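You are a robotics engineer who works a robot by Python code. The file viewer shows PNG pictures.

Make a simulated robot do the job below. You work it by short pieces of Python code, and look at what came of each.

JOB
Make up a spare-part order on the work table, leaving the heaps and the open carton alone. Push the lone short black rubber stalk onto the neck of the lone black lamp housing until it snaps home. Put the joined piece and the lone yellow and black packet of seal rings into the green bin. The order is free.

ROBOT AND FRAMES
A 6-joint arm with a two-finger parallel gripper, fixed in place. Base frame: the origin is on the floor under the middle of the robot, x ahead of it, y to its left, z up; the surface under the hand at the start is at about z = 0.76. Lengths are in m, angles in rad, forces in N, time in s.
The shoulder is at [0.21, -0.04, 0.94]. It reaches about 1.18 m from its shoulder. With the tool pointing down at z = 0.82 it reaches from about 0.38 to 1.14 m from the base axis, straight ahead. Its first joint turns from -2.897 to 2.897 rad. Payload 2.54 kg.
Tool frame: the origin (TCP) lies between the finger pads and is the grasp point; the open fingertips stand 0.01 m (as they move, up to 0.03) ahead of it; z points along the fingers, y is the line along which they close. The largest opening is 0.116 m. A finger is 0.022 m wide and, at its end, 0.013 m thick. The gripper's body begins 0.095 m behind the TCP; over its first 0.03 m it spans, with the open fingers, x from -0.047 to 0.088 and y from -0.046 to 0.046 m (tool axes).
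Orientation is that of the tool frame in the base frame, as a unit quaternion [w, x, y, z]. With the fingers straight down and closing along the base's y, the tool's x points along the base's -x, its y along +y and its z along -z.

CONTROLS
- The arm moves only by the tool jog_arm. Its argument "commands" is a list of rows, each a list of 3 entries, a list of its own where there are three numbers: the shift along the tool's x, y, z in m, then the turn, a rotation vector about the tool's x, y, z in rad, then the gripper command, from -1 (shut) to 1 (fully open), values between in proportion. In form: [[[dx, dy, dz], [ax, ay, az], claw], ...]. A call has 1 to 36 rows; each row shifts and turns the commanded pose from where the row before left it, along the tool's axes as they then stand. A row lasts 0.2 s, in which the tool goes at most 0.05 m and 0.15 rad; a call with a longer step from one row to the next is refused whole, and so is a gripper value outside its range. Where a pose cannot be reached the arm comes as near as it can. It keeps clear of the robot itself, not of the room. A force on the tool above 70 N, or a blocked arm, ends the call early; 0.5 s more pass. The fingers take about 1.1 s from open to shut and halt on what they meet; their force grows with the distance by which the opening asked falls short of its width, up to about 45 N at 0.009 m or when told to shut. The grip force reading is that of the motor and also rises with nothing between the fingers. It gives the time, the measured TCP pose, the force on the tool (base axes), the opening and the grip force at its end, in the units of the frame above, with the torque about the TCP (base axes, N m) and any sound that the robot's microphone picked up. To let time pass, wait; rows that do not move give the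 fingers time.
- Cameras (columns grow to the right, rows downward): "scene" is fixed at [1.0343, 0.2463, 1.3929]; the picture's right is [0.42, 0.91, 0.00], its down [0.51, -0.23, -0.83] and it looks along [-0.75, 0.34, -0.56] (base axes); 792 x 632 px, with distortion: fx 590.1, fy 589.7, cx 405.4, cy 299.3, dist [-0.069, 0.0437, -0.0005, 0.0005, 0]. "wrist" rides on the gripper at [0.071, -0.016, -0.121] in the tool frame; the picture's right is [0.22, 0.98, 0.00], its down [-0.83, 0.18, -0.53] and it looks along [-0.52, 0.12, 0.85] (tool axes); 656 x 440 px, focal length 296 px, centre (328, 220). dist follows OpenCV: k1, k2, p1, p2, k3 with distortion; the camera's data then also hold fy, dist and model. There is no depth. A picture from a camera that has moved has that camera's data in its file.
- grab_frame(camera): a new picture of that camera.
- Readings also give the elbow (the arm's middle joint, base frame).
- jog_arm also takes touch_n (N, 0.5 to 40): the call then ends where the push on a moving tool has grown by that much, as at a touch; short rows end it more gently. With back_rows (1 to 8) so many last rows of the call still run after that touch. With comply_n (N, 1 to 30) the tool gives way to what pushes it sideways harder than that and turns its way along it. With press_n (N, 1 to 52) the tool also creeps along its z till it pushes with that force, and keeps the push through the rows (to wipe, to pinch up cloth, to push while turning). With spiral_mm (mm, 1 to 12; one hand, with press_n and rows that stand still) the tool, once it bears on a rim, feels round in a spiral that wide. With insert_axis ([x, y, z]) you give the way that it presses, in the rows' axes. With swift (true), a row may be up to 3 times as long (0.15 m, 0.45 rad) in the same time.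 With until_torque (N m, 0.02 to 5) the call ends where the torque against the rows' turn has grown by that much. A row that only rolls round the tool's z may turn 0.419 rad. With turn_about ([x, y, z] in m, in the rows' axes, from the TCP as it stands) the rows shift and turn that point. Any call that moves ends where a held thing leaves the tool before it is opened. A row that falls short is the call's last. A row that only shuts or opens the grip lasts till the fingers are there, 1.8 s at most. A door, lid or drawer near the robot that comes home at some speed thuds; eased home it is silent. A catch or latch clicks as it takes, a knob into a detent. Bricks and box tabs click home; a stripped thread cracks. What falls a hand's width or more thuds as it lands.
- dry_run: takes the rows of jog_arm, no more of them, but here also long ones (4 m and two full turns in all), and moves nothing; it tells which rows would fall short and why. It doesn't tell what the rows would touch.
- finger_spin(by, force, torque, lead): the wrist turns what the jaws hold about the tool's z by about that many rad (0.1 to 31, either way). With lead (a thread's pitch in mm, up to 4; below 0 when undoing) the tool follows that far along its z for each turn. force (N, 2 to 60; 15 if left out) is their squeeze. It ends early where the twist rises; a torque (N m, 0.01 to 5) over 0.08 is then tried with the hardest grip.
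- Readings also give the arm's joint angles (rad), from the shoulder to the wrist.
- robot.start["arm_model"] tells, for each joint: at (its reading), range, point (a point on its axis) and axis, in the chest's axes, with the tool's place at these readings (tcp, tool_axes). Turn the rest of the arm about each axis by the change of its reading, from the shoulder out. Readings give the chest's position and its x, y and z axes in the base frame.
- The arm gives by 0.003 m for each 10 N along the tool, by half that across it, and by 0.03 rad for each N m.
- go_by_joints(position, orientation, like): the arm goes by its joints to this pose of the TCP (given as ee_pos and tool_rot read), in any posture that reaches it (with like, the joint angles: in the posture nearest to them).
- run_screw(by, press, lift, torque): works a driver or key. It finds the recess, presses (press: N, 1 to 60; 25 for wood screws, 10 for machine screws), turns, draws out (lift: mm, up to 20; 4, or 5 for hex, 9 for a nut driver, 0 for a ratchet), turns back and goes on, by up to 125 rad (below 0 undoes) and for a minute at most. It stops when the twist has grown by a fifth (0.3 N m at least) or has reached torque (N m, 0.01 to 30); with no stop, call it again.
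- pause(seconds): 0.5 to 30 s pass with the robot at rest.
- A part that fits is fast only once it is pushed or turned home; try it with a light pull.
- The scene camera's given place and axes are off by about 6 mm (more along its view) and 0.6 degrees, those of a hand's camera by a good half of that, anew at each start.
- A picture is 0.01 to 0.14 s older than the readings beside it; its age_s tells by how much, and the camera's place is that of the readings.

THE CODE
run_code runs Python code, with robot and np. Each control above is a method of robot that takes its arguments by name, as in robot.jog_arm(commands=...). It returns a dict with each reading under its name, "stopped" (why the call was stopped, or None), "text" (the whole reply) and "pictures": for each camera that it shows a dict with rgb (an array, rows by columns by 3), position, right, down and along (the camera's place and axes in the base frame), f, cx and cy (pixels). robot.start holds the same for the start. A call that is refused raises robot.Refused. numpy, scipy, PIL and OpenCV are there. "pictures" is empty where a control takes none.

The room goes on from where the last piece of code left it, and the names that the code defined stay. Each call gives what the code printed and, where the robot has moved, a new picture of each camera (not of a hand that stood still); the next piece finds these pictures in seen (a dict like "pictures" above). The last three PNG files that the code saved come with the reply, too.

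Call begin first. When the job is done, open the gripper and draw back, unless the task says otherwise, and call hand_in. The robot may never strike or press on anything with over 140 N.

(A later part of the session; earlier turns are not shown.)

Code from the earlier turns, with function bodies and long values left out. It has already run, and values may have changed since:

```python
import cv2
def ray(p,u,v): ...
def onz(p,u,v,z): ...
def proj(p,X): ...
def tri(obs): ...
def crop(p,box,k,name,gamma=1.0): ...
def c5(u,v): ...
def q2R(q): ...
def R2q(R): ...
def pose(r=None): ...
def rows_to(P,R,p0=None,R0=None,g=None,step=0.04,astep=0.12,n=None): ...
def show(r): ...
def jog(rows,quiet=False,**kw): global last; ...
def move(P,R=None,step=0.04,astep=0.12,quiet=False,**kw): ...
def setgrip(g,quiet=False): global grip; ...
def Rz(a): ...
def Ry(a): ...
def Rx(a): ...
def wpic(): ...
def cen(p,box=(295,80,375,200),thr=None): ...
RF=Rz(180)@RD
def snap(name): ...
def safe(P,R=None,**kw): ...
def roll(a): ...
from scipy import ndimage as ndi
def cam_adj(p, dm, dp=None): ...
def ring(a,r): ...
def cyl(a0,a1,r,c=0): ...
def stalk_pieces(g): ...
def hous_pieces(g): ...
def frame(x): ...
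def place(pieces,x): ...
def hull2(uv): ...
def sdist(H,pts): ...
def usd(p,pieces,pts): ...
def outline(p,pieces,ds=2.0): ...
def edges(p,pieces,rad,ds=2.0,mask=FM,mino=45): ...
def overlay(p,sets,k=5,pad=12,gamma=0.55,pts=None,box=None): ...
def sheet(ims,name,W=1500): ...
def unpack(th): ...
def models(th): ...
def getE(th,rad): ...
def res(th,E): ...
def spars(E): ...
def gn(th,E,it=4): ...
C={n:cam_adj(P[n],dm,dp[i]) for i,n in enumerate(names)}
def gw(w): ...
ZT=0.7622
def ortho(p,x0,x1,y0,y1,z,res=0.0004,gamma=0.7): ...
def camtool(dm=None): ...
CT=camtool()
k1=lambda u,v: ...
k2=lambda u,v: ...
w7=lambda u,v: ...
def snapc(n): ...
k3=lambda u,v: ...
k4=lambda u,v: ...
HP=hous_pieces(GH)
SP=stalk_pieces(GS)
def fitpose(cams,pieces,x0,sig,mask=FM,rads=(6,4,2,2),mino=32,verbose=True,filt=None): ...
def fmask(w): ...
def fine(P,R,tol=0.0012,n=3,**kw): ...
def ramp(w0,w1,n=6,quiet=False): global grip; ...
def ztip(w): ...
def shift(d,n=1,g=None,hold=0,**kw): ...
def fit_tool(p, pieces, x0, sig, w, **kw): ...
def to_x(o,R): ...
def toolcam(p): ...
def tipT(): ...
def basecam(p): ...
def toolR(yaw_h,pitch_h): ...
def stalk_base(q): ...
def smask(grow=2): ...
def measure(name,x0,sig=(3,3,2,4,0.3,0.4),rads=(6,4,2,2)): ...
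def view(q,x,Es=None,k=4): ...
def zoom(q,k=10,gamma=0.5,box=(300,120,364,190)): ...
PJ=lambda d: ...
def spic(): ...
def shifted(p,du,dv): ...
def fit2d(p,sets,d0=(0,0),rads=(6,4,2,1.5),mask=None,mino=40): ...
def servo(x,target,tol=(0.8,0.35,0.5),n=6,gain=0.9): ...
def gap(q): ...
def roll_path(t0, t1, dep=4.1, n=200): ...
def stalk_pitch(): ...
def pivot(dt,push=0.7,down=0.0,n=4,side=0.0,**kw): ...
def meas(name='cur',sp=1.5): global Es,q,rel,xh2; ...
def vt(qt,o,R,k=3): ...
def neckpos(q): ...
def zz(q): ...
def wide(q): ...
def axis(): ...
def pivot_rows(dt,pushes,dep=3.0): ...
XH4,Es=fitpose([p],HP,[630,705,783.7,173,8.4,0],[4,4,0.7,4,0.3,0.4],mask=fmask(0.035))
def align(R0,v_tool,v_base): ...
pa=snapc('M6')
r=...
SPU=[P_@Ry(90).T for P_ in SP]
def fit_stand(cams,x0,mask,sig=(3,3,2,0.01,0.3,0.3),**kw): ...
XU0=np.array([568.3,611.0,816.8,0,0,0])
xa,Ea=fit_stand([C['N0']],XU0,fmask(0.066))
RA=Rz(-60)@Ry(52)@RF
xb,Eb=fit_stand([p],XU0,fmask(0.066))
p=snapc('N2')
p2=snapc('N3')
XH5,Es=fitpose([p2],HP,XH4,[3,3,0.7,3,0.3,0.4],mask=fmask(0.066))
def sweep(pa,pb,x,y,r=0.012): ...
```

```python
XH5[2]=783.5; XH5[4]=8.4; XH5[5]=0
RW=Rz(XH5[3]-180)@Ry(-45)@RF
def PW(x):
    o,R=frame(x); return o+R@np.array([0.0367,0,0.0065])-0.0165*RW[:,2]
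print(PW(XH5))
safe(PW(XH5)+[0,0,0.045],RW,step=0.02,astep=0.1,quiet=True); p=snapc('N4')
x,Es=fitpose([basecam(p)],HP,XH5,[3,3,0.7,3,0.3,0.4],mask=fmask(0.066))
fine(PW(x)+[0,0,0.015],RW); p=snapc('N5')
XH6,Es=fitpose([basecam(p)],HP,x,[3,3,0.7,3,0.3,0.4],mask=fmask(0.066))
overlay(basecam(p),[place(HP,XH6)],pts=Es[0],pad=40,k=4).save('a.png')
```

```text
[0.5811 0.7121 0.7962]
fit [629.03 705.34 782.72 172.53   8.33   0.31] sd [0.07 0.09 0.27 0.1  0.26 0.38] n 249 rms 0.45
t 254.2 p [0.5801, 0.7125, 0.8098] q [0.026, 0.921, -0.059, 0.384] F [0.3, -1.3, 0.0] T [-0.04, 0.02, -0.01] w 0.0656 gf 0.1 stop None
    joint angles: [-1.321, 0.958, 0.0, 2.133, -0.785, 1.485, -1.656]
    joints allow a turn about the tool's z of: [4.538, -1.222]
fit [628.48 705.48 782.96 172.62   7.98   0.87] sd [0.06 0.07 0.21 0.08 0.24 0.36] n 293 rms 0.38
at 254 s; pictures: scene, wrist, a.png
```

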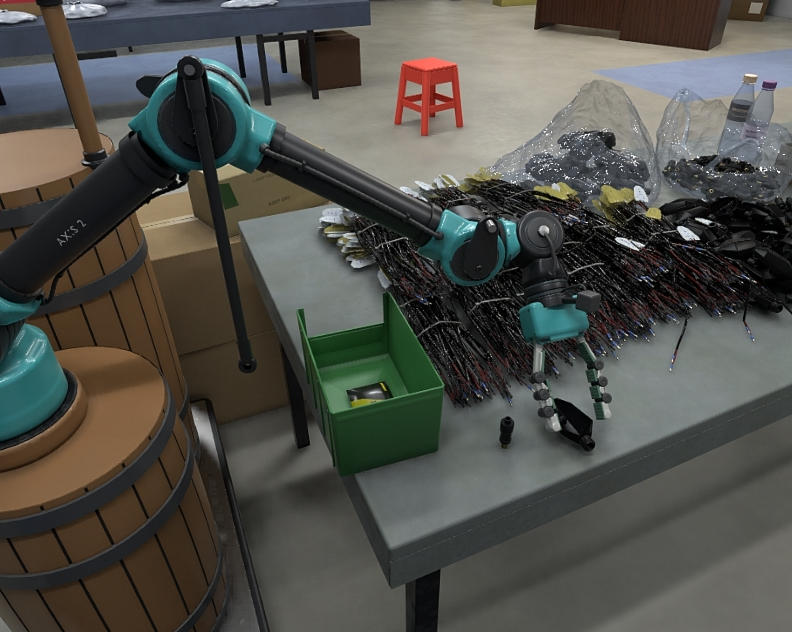

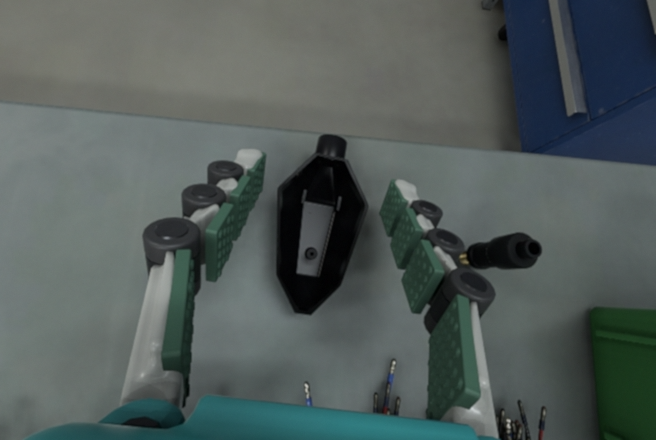

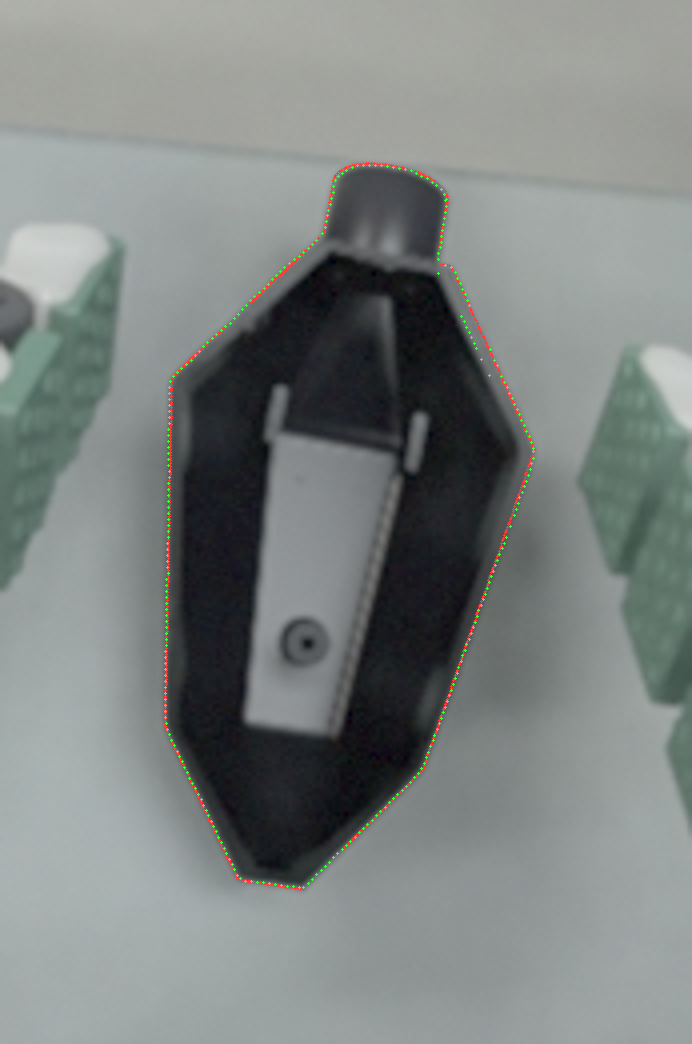

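```python
XH6[4]=8.3; XH6[5]=0
fine(PW(XH6),RW,touch_n=4,tol=0.0012); pb=snapc('N6')
x,Es=fitpose([basecam(pb)],HP,XH6,[3,3,2,3,0.2,0.3],mask=fmask(0.066))
o,R=frame(x); P_,R_=pose(); OHT=R_.T@(o-P_); RHT=R_.T@R; print('neck in tool',OHT*1e3,'axis',RHT[:,0],'grip pt',OHT+RHT@[0.0367,0,0.0065])
ramp(0.066,0.046,n=7,quiet=True); ramp(0.046,0.0,n=2); pa=snapc('N7')
shift([0,0,0.025],n=5); p=snapc('N8')
def fit_hand(p,O0,R0,w=0.05,sig=(2,2,2,2,2,2),rads=(4,3,2),**kw):
    qt=toolcam(p); pcs=[P_@R0.T for P_ in HP]
    x,Es=fitpose([qt],pcs,np.r_[O0*1e3,0,0,0],sig,mask=fmask(w),rads=rads,**kw)
    o,R=frame(x); return qt,o,R@R0,Es
def hpcs(o,R): return [o+(P_*1e-3)@R.T for P_ in HP]
qt,O1,R1,Es=fit_hand(p,OHT,RHT)
sheet([zoom(pb,k=3,box=(240,100,410,345)),zoom(pa,k=3,box=(240,100,410,345)),overlay(qt,[hpcs(O1,R1)],pts=Es[0],k=3,box=(240,100,410,345))],'a.png',W=1600)
```

```text
t 256.5 p [0.5807, 0.7137, 0.7966] q [0.022, 0.923, -0.061, 0.38] F [0.7, -0.1, 0.5] T [0.04, -0.02, 0.0] w 0.0656 gf 0.1 stop None
    joint angles: [-1.319, 0.972, 0.0, 2.155, -0.777, 1.48, -1.653]
    joints allow a turn about the tool's z of: [4.538, -1.222]
fit [629.76 707.   783.63 172.64   8.13   0.49] sd [0.05 0.07 0.17 0.07 0.18 0.28] n 308 rms 0.58
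neck in tool [26.0519  0.3757 44.0628] axis [-0.8028  0.0019 -0.5963] grip pt [0.0005 0.0004 0.017 ]
t 261.0 p [0.5813, 0.7133, 0.7974] q [0.025, 0.924, -0.056, 0.378] F [0.1, -0.3, -0.5] T [0.01, -0.04, -0.02] w 0.0512 gf 42.6 stop None
    mean force: [0.24, 0.0, -0.07]
    joint angles: [-1.318, 0.972, 0.0, 2.155, -0.773, 1.478, -1.665]
    joints allow a turn about the tool's z of: [4.538, -1.222]
t 262.4 p [0.5801, 0.7118, 0.8219] q [0.024, 0.924, -0.056, 0.378] F [0.1, -1.3, -0.6] T [-0.01, 0.0, 0.01] w 0.0512 gf 43.3 stop None
    joint angles: [-1.318, 0.937, 0.0, 2.115, -0.773, 1.478, -1.665]
    joints allow a turn about the tool's z of: [4.538, -1.222]
fit [25.84  0.53 44.11 -0.12 -0.97 -1.13] sd [0.15 0.07 0.22 0.62 0.39 0.64] n 269 rms 0.33
at 262 s; pictures: scene, wrist, a.png
```

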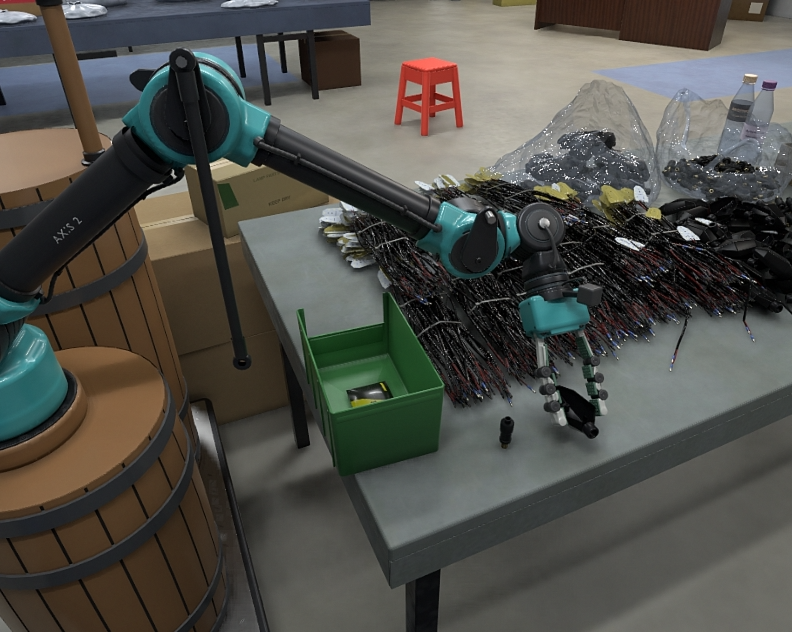

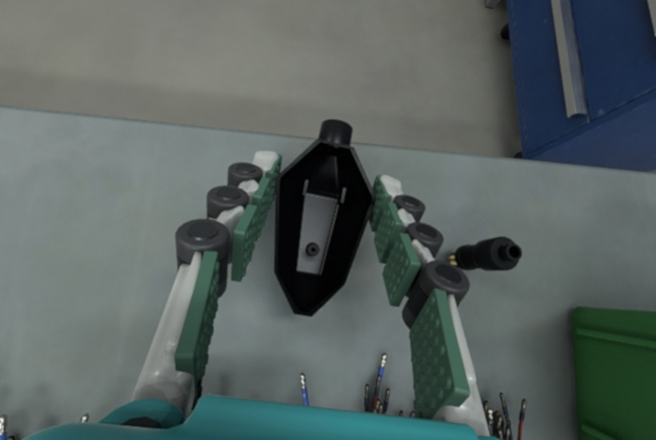

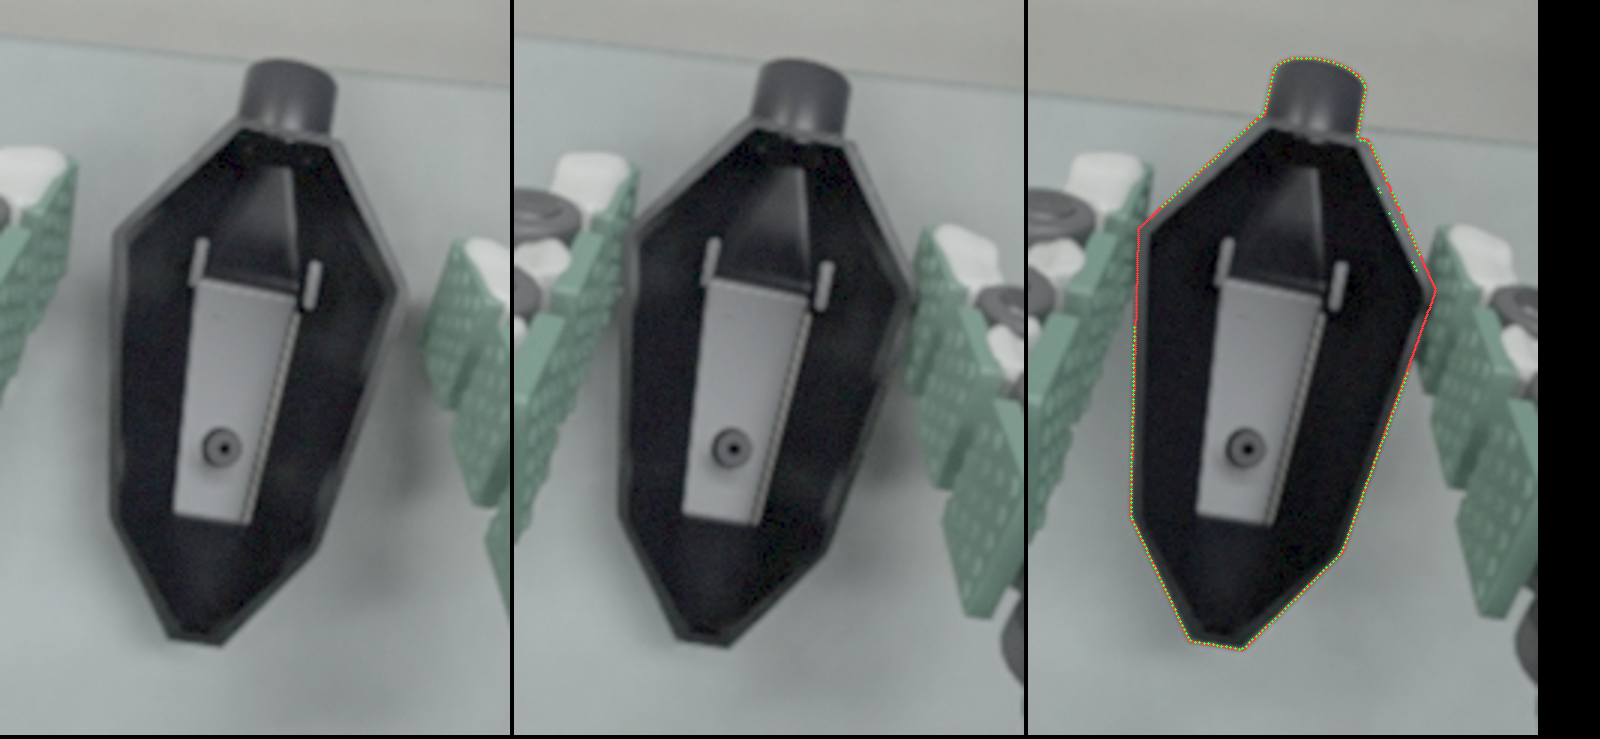

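```python
OHT=np.array([0.0259,0.00045,0.0441]); GRIPT=OHT+RHT@[0.0367,0,0.0065]
RT_=Rz(-7.2)@Ry(-45+8.4+20)@RF
lowT=OHT+RHT@[0,0,-0.0086]
PT=np.array([0.60,0.72,ZT])-RT_@lowT; print(PT)
safe(PT+[0,0,0.02],RT_,step=0.01,astep=0.08,quiet=True); fine(PT+[0,0,0.004],RT_,tol=0.002)
pref=snap('ref')
def tshift(pa,pb,box):
    # sub-pixel shift of a patch of pa in pb
    A=cv2.cvtColor(pa['rgb'],cv2.COLOR_RGB2GRAY).astype(np.float32); B=cv2.cvtColor(pb['rgb'],cv2.COLOR_RGB2GRAY).astype(np.float32)
    T=A[box[1]:box[3],box[0]:box[2]]; m=8
    Rr=cv2.matchTemplate(B[box[1]-m:box[3]+m,box[0]-m:box[2]+m],T,cv2.TM_CCOEFF_NORMED); j,i=np.unravel_index(np.argmax(Rr),Rr.shape)
    f=lambda a,b,c:0.5*(a-c)/(a-2*b+c)
    du=f(*Rr[j,i-1:i+2]) if 0<i<2*m else 0; dv=f(*Rr[j-1:j+2,i]) if 0<j<2*m else 0
    return round(float(i-m+du),2),round(float(j-m+dv),2)
def state(r):
    F=np.array(r.get('mean force',r['contact_force'])); R=pose()[1]; M=R.T@(np.array(r['ft_torque'])-np.cross(R@GRIPT,F))
    p=snap('cur'); s1=tshift(pref,p,(318,114,356,150)); s2=tshift(pref,p,(285,285,330,322))
    print('z %.4f F'%r['ee_pos'][2],F,'Mgrip',np.round(M,2),'w',r['width'],'neck',s1,'nose',s2,[l for l in r['text'].split('\n') if not l.startswith(('clock','ee_pos','tool_rot','contact_f','ft_t','width','gripper_f','elbow','chest','joint','mean'))])
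    return F,M,s1,s2,p
r=shift([0,0,-0.008],n=8,touch_n=2)
for i in range(10):
    r=shift([0,0,-0.0006],hold=4,quiet=True); F,M,s1,s2,p=state(r)
    if abs(M[1])>0.33 or F[2]>16 or abs(s2[1])+abs(s1[1])>1.5: break
r=shift([0,0,0.012],n=4,hold=2,quiet=True); F,M,s1,s2,p=state(r)
```

```text
[0.5659 0.7249 0.8051]
t 266.4 p [0.5661, 0.725, 0.8096] q [0.009, 0.987, -0.063, 0.144] F [1.0, 0.0, -0.4] T [0.02, 0.0, -0.04] w 0.0512 gf 42.7 stop None
    joint angles: [-1.216, 0.942, 0.0, 1.974, -0.283, 1.504, -1.787]
    joints allow a turn about the tool's z of: [4.712, -1.222]
t 268.2 p [0.5676, 0.7251, 0.8054] q [0.009, 0.987, -0.063, 0.144] F [0.3, 0.2, -0.2] T [-0.03, -0.02, -0.01] w 0.0512 gf 43.0 stop stopped in row 7: the force on the tool changed by as much as was asked; the commanded pose now lies on the row's line, as far along as the tool got
    joint angles: [-1.215, 0.946, 0.0, 1.981, -0.283, 1.504, -1.789]
    joints allow a turn about the tool's z of: [4.712, -1.222]
    stopped in row 7: the force on the tool changed by as much as was asked; the commanded pose now lies on the row's line, as far along as the tool got
z 0.8047 F [ 0.77 -0.43  1.69] Mgrip [ 0.01  0.12 -0.02] w 0.0512 neck (0.02, -0.04) nose (-0.08, 0.13) []
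z 0.8047 F [0.39 0.   2.72] Mgrip [ 0.    0.11 -0.02] w 0.0512 neck (0.02, -0.04) nose (-0.08, 0.17) []
z 0.8046 F [0.04 0.06 5.04] Mgrip [0.   0.12 0.02] w 0.0512 neck (0.01, -0.05) nose (-0.11, 0.12) []
z 0.8055 F [0.72 1.32 6.12] Mgrip [ 0.02  0.22 -0.03] w 0.0512 neck (0.11, -0.32) nose (-0.23, -0.15) []
z 0.8054 F [0.69 0.3  7.12] Mgrip [-0.    0.23 -0.02] w 0.0512 neck (0.13, -0.33) nose (-0.24, -0.15) []
z 0.8054 F [0.35 0.24 7.31] Mgrip [0.01 0.27 0.03] w 0.0512 neck (0.15, -0.38) nose (-0.23, -0.22) []
z 0.8035 F [-0.46  0.27  8.19] Mgrip [ 0.03  0.28 -0.01] w 0.0512 neck (0.32, -1.06) nose (-0.23, -0.83) []
z 0.8121 F [-0.22 -0.08  0.24] Mgrip [0.03 0.02 0.03] w 0.0512 neck (0.32, -1.03) nose (-0.11, -1.0) []
at 277 s; pictures: scene, wrist
```

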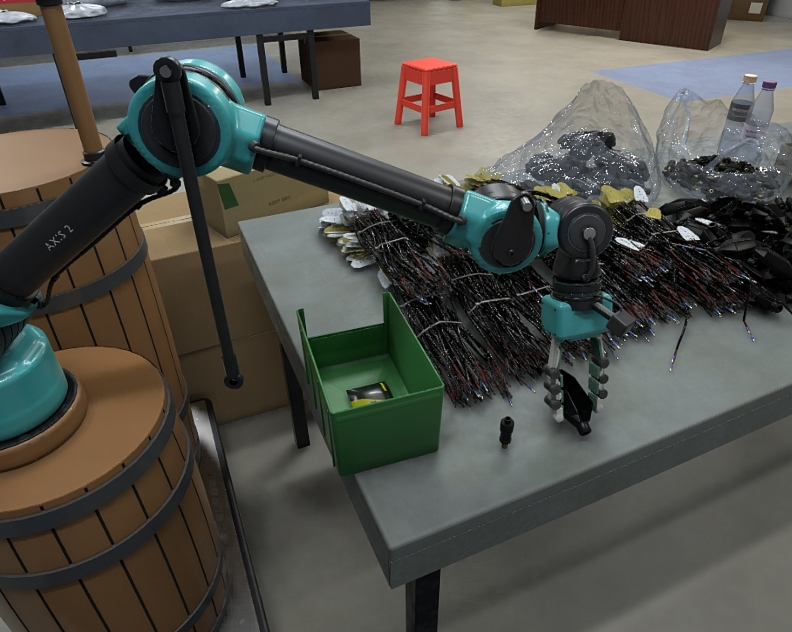

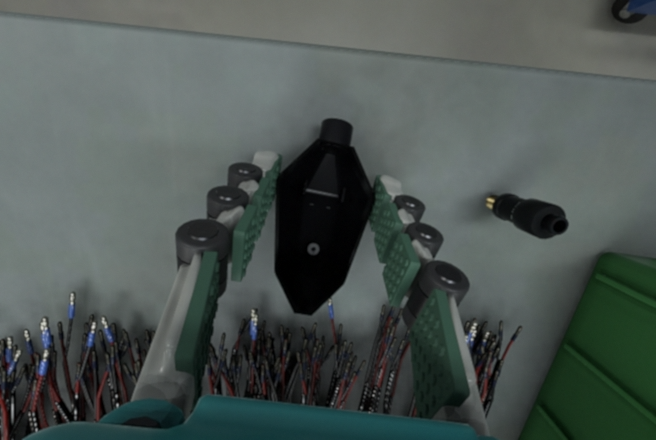

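```python
safe([0.58,0.72,0.86],Rz(-7.2)@Ry(-15)@RF,step=0.02,quiet=True); p=snap('O0')
qt,O2,R2,Es=fit_hand(p,OHT,RHT,sig=(1.5,1,1.5,1,3,1)); print(O2*1e3,R2[:,0],np.degrees(np.arctan2(-R2[2,0],-R2[0,0])),np.degrees(np.arctan2(-RHT[2,0],-RHT[0,0])))
im0=overlay(qt,[hpcs(O2,R2)],pts=Es[0],k=3,box=(240,100,410,345))
RA=Rz(-60)@Ry(53.2)@RF
XU=np.array([568.1,610.9,817.2,0,0,0])
PA=lambda d: XU[:3]*1e-3+[0,0,d]-RA@O2
print(PA(0),RA@R2[:,0])
safe([0.59,0.70,0.92],Rz(-25)@Ry(15)@RF,step=0.02,astep=0.1,quiet=True)
safe(PA(0.045),RA,step=0.02,astep=0.08,quiet=True)
fine(PA(0.022),RA); p=snap('O1')
qt,O3,R3,Es=fit_hand(p,O2,R2,sig=(1.5,1,1.5,1,3,1)); print(O3*1e3,R3[:,0])
sheet([im0,overlay(qt,[hpcs(O3,R3)],pts=Es[0],k=3,box=(240,0,410,345))],'a.png')
```

```text
fit [26.88  0.45 43.08  0.14  1.67 -0.69] sd [0.16 0.07 0.27 0.47 0.4  0.51] n 258 rms 0.19
[26.8801  0.452  43.0846] [-0.8198 -0.0073 -0.5727] 34.937736656205786 36.60322452719962
[0.5777 0.5952 0.8645] [-0.0099  0.0318  0.9994]
t 284.3 p [0.5776, 0.5951, 0.8867] q [-0.224, 0.774, -0.449, -0.387] F [0.3, 0.2, -0.2] T [0.0, -0.02, -0.02] w 0.0512 gf 42.8 stop None
    joint angles: [-0.785, 0.63, 0.0, 2.302, 0.911, 1.36, -1.41]
    joints allow a turn about the tool's z of: [4.363, -1.571]
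fit [26.79  0.54 43.43  0.13 -0.25  0.06] sd [0.18 0.08 0.29 0.49 0.46 0.54] n 249 rms 0.35
[26.7876  0.5435 43.4329] [-0.8173 -0.0086 -0.5762]
at 284 s; pictures: scene, wrist, a.png
```

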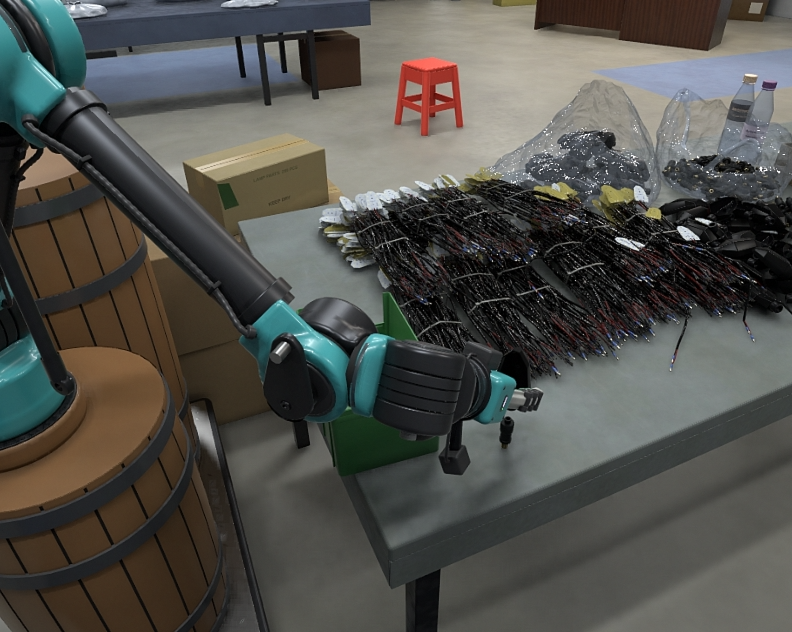

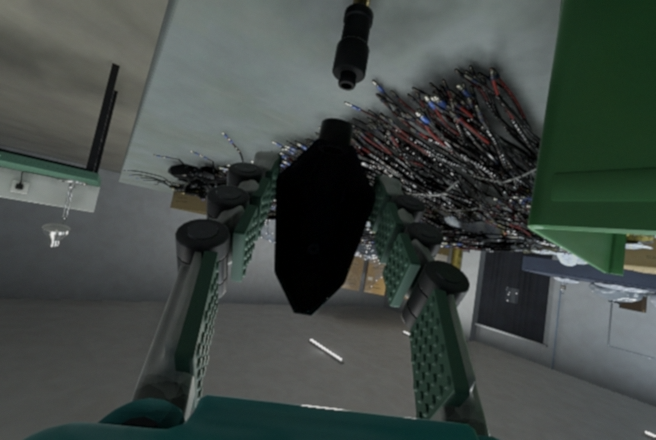

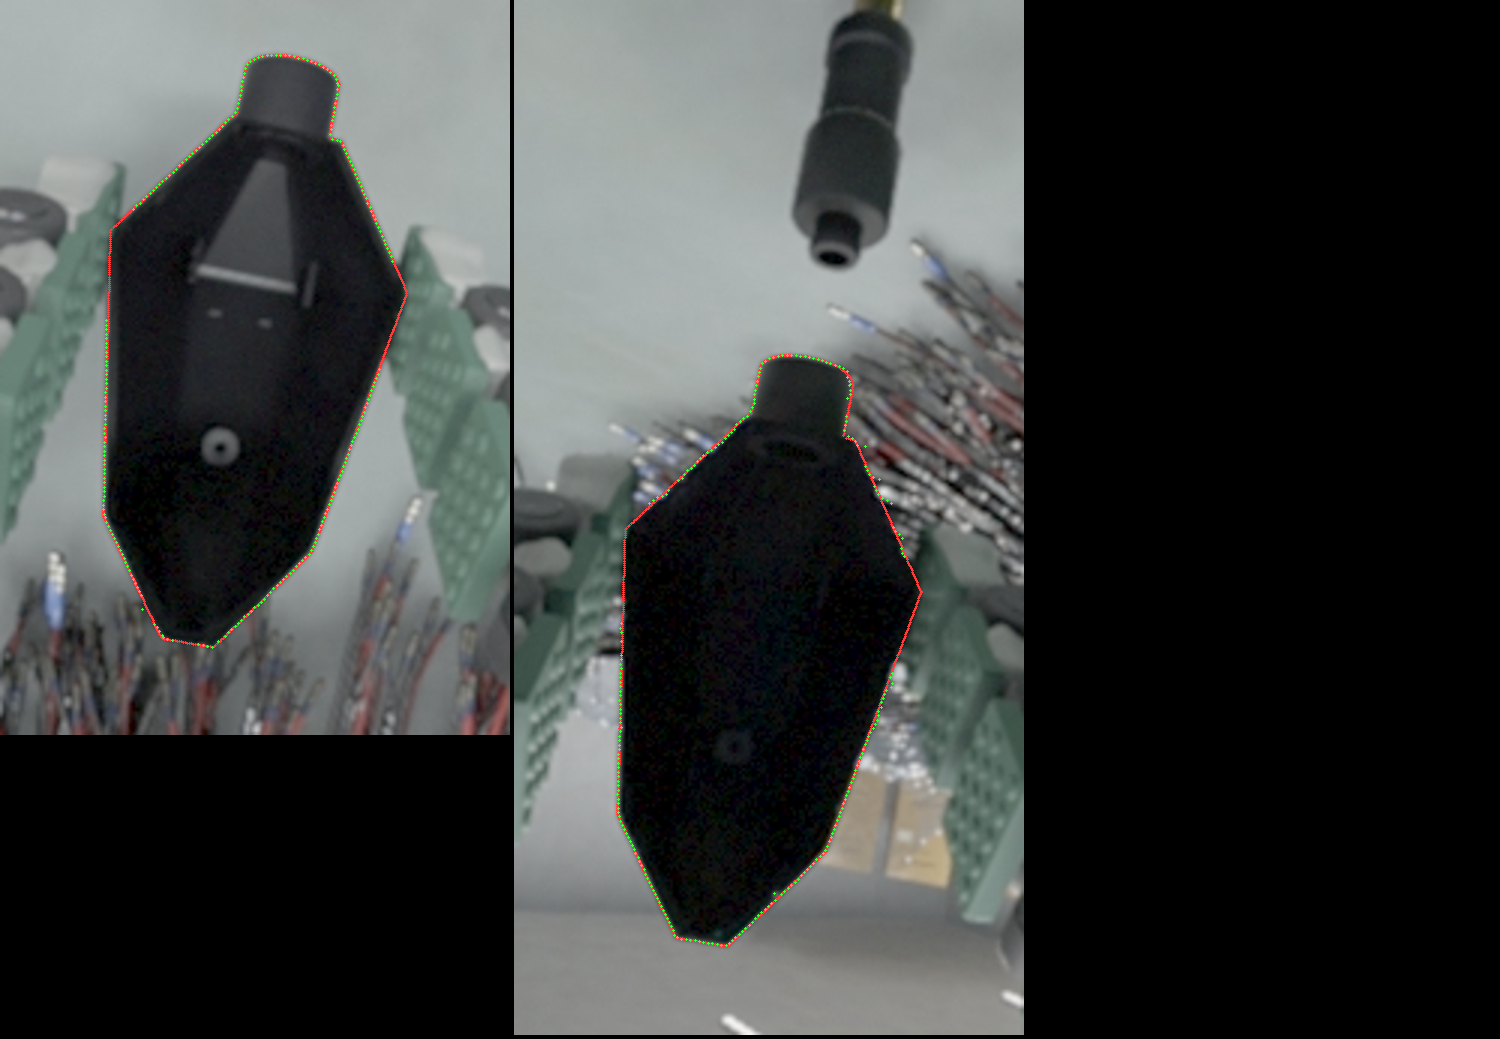

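```python
ON=(O2+O3)/2; RN=R2
def hmask(grow=2):
    m=fmask(0.051); mm=np.zeros_like(m)
    for P_ in hpcs(ON,RN): cv2.fillConvexPoly(mm,np.round(hull2(proj(CT,P_))).astype(np.int32),1)
    return m|cv2.dilate(mm,np.ones((2*grow+1,2*grow+1),np.uint8))
HM=hmask(); INP=Rz(-60)[:,0]; SID=Rz(-60)[:,1]
def meas2(name='cur',sig=(3,3,3,0.01,0.2,0.2)):
    q=basecam(snap(name)); P_,R_=q['ee']; nk=P_+R_@ON
    # leave out the brass end, whose edges are poor
    x,Es=fitpose([q],SPU[:5],XU,sig,mask=HM,rads=(7,4,2,2),verbose=False,filt=lambda e:e[:,1]>proj(q,XU[:3]*1e-3-[0,0,0.041])[0,1])
    d=(nk-x[:3]*1e-3)*1e3; k=(nk-XU[:3]*1e-3)*1e3
    print('neck - spigot: picture in %.2f side %.2f up %.2f | readings in %.2f side %.2f up %.2f | n %d'%(d@INP,d@SID,d[2],k@INP,k@SID,k[2],len(Es[0])))
    return q,x,np.array([d@INP,d@SID,d[2]]),np.array([k@INP,k@SID,k[2]]),Es
q,x,d,k,Es=meas2()
for h in (0.014,0.009,0.005):
    move(XU[:3]*1e-3+[0,0,h]-RA@ON,RA,step=0.003,quiet=True); shift([0,0,0],hold=1,quiet=True); q,x,d,k,Es=meas2()
P_,R_=q['ee']
Sx=spic()
sheet([overlay(q,[place(SPU,x),[P_+V@R_.T for V in hpcs(ON,RN)]],pts=Es[0],k=7,box=(305,10,385,160)),zoom(Sx,k=11,box=(475,370,545,460),gamma=0.55)],'a.png')
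```

```text
neck - spigot: picture in -1.36 side 0.74 up 22.12 | readings in -0.05 side -0.14 up 22.07 | n 94
neck - spigot: picture in -1.43 side 0.97 up 14.07 | readings in -0.81 side -0.51 up 14.41 | n 98
neck - spigot: picture in 0.08 side 1.47 up 8.99 | readings in 0.67 side 1.01 up 9.34 | n 97
neck - spigot: picture in 0.83 side 0.54 up 5.70 | readings in 3.26 side -0.65 up 6.37 | n 88
at 288 s; pictures: scene, wrist, a.png
```

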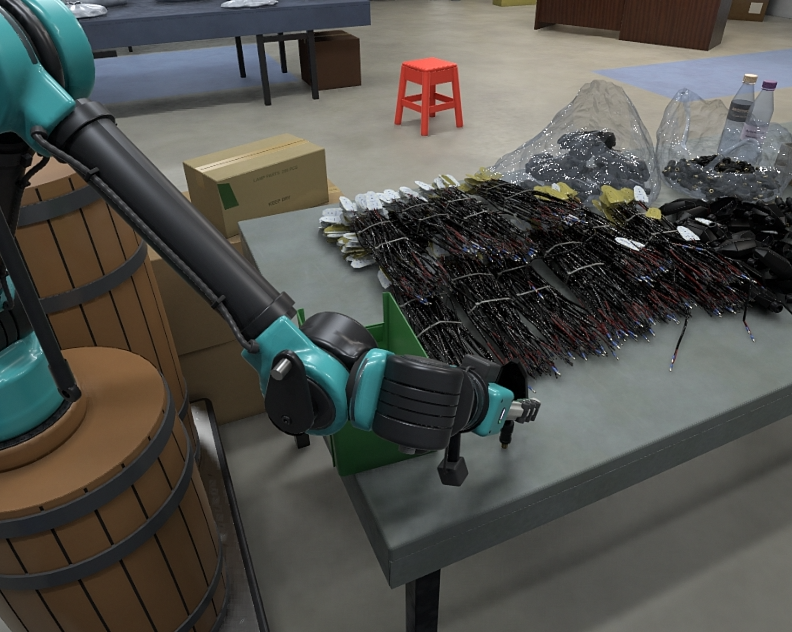

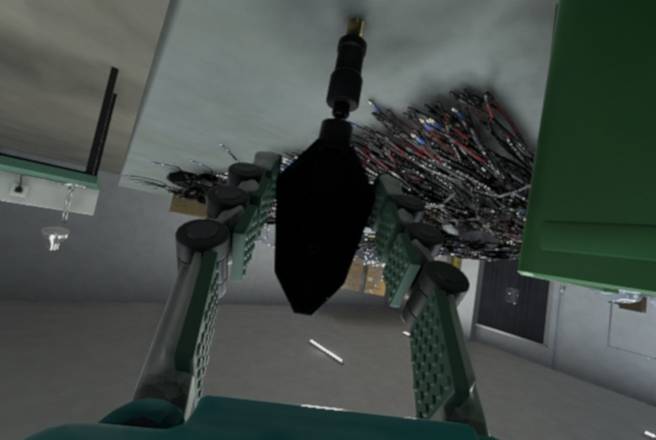

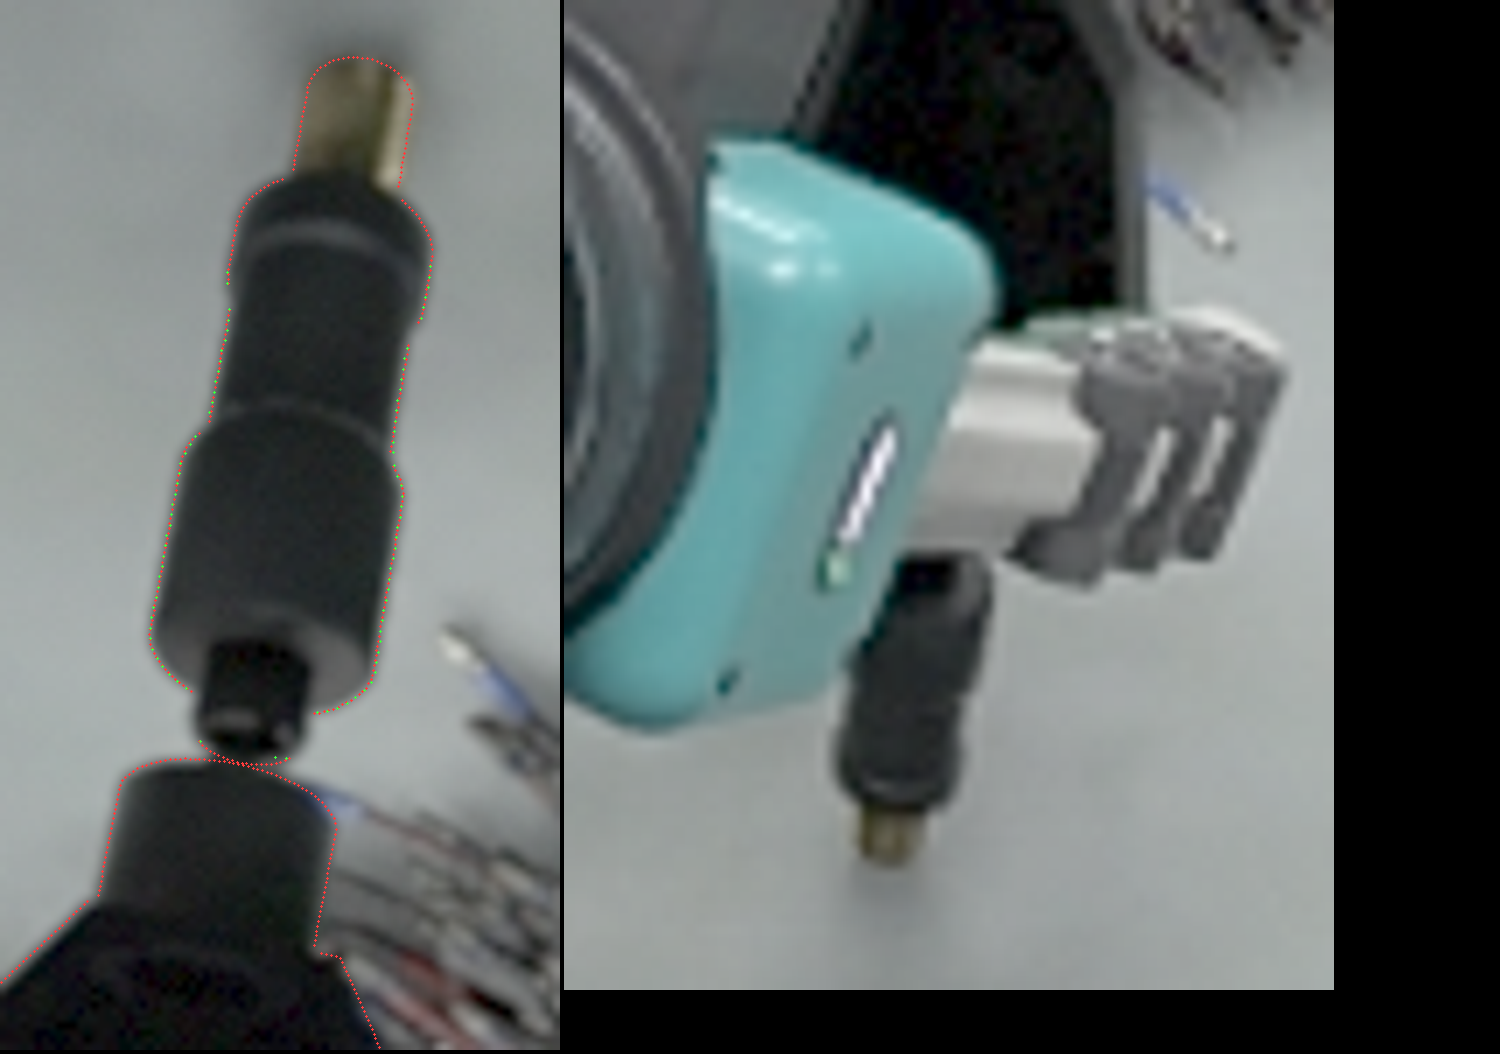

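```python
def meas2(name='cur',sig=(3,3,3,0.01,0.1,0.1),x0=None):
    q=basecam(snap(name)); P_,R_=q['ee']; nk=P_+R_@ON
    mm=HM.copy(); cv2.fillConvexPoly(mm,np.round(hull2(proj(q,place([cyl(42,56,5.8)@Ry(90).T],XU)[0]))).astype(np.int32),1)
    x,Es=fitpose([q],SPU,XU if x0 is None else x0,sig,mask=mm,rads=(7,4,2,2),verbose=False)
    d=(nk-x[:3]*1e-3)*1e3; k=(nk-XU[:3]*1e-3)*1e3
    print('neck - spigot: picture in %.2f side %.2f up %.2f | readings in %.2f side %.2f up %.2f | n %d tilt %.1f %.1f'%(d@INP,d@SID,d[2],k@INP,k@SID,k[2],len(Es[0]),x[4],x[5]))
    return q,x,np.array([d@INP,d@SID,d[2]]),np.array([k@INP,k@SID,k[2]]),Es
def step(e,**kw): return shift((INP*e[0]+SID*e[1]+np.array([0,0,e[2]]))*1e-3,quiet=True,**kw)
q,x,d,k,Es=meas2()
tg=np.array([-0.4,0,3.2])
for i in range(7):
    e=tg-d
    if np.all(np.abs(e)<[0.5,0.35,1.2]): break
    step(0.7*e,hold=2); q,x,d,k,Es=meas2()
def v2(q,x,Es):
    P_,R_=q['ee']; return overlay(q,[place(SPU,x),[P_+V@R_.T for V in hpcs(ON,RN)]],pts=Es[0],k=6,box=(305,10,385,160))
sheet([v2(q,x,Es),zoom(q,k=6,box=(305,10,385,160))],'a.png')
```

```text
neck - spigot: picture in 0.73 side 0.51 up 5.65 | readings in 3.26 side -0.65 up 6.37 | n 102 tilt -0.0 0.0
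neck - spigot: picture in 0.07 side 0.17 up 3.71 | readings in 0.76 side -1.98 up 4.57 | n 96 tilt -0.0 0.0
at 289 s; pictures: scene, wrist, a.png
```

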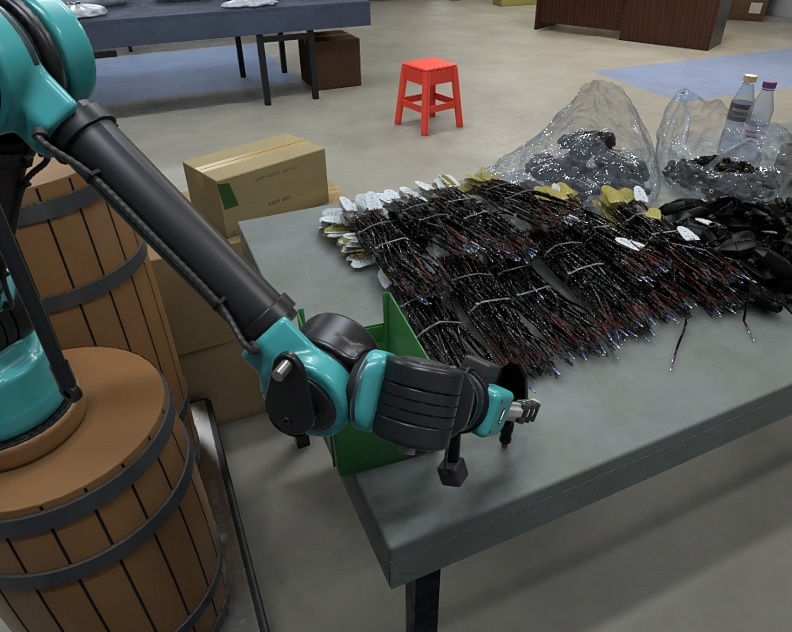

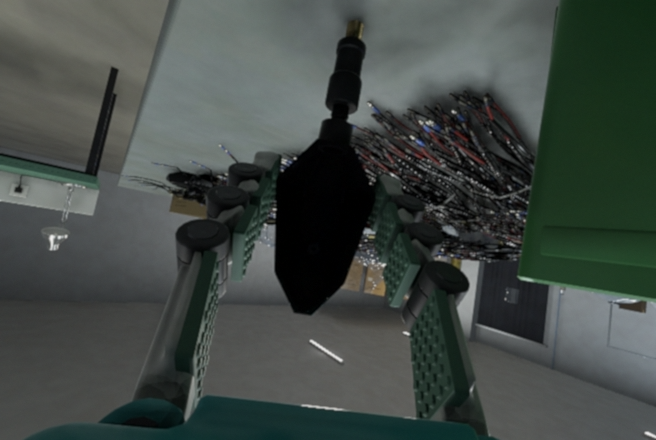

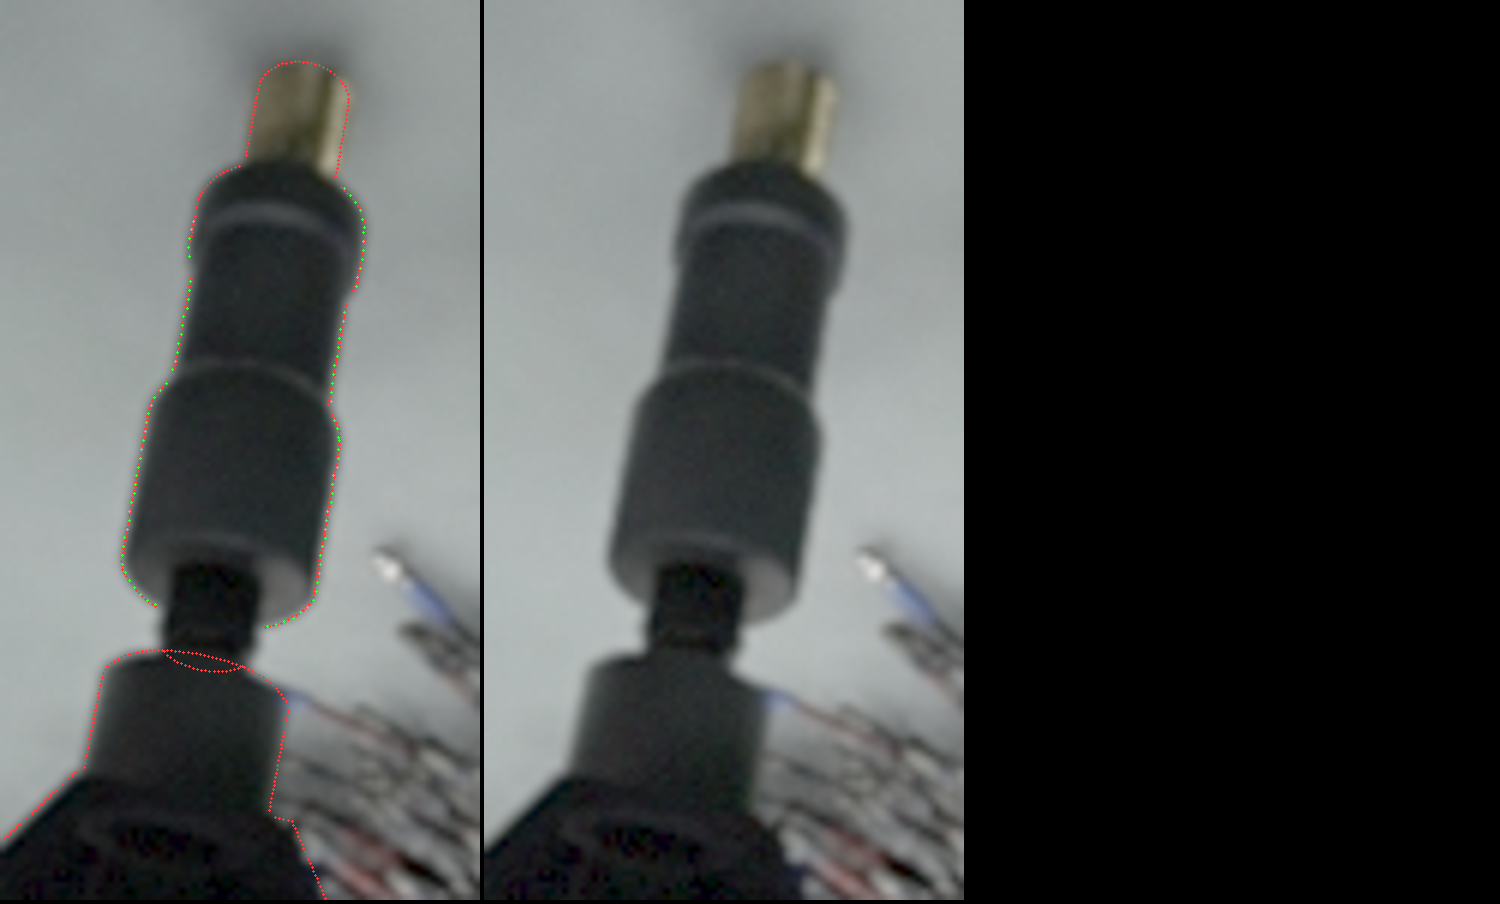

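```python
def extra(r): return [l for l in r['text'].split('\n') if not l.startswith(('clock','ee_pos','tool_rot','contact_f','ft_t','width','gripper_f','elbow','chest','joint','mean'))]
ims=[]
for i in range(9):
    e=np.array([0.4*(-0.4-d[0]),-0.4*d[1],-1.0]) if d[2]>0.8 else np.array([0,0,-0.9])
    r=step(e,hold=4); F=np.array(r['mean force']); print('F',F,extra(r),end='  '); q,x,d,k,Es=meas2(sig=(3,3,3,0.01,0.5,0.5))
    ims.append(zoom(q,k=6,box=(312,80,372,145)))
    if F[2]>1.0: break
sheet(ims,'a.png')
```

```text
F [-0.02 -0.04 -0.24] []  neck - spigot: picture in -1.23 side 0.68 up 2.93 | readings in -0.13 side -1.12 up 3.97 | n 100 tilt -0.1 0.1
F [-0.03  0.13 -0.27] []  neck - spigot: picture in -0.47 side 0.07 up 2.07 | readings in 0.90 side -1.14 up 1.77 | n 100 tilt -0.1 0.1
F [ 0.22 -0.03 -0.04] []  neck - spigot: picture in -0.90 side -0.26 up 1.37 | readings in -0.25 side -1.52 up 1.47 | n 101 tilt -0.1 0.1
F [-0.15 -0.18 -0.22] []  neck - spigot: picture in -0.07 side -0.84 up 0.62 | readings in 0.63 side -0.40 up 2.27 | n 100 tilt -0.1 0.1
F [ 0.05 -0.13 -0.05] []  neck - spigot: picture in -1.11 side 0.00 up -1.01 | readings in -0.12 side -0.09 up -0.73 | n 97 tilt -0.0 0.0
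F [ 0.1   0.08 -0.25] []  neck - spigot: picture in -0.76 side 0.25 up -1.76 | readings in 0.35 side -1.28 up -2.03 | n 94 tilt -0.0 0.0
F [ 0.04 -0.01  0.1 ] []  neck - spigot: picture in -0.60 side 0.50 up -2.53 | readings in 0.66 side -0.54 up -3.13 | n 96 tilt -0.2 -0.1
F [-0.09  0.02 -0.4 ] []  neck - spigot: picture in -0.46 side 0.68 up -3.35 | readings in 0.34 side 0.11 up -3.53 | n 90 tilt -0.0 0.0
F [-0.1  -0.21 -0.34] []  neck - spigot: picture in -0.46 side 0.68 up -3.36 | readings in 0.34 side 0.11 up -3.53 | n 90 tilt -0.0 0.0
at 299 s; pictures: scene, wrist, a.png
```

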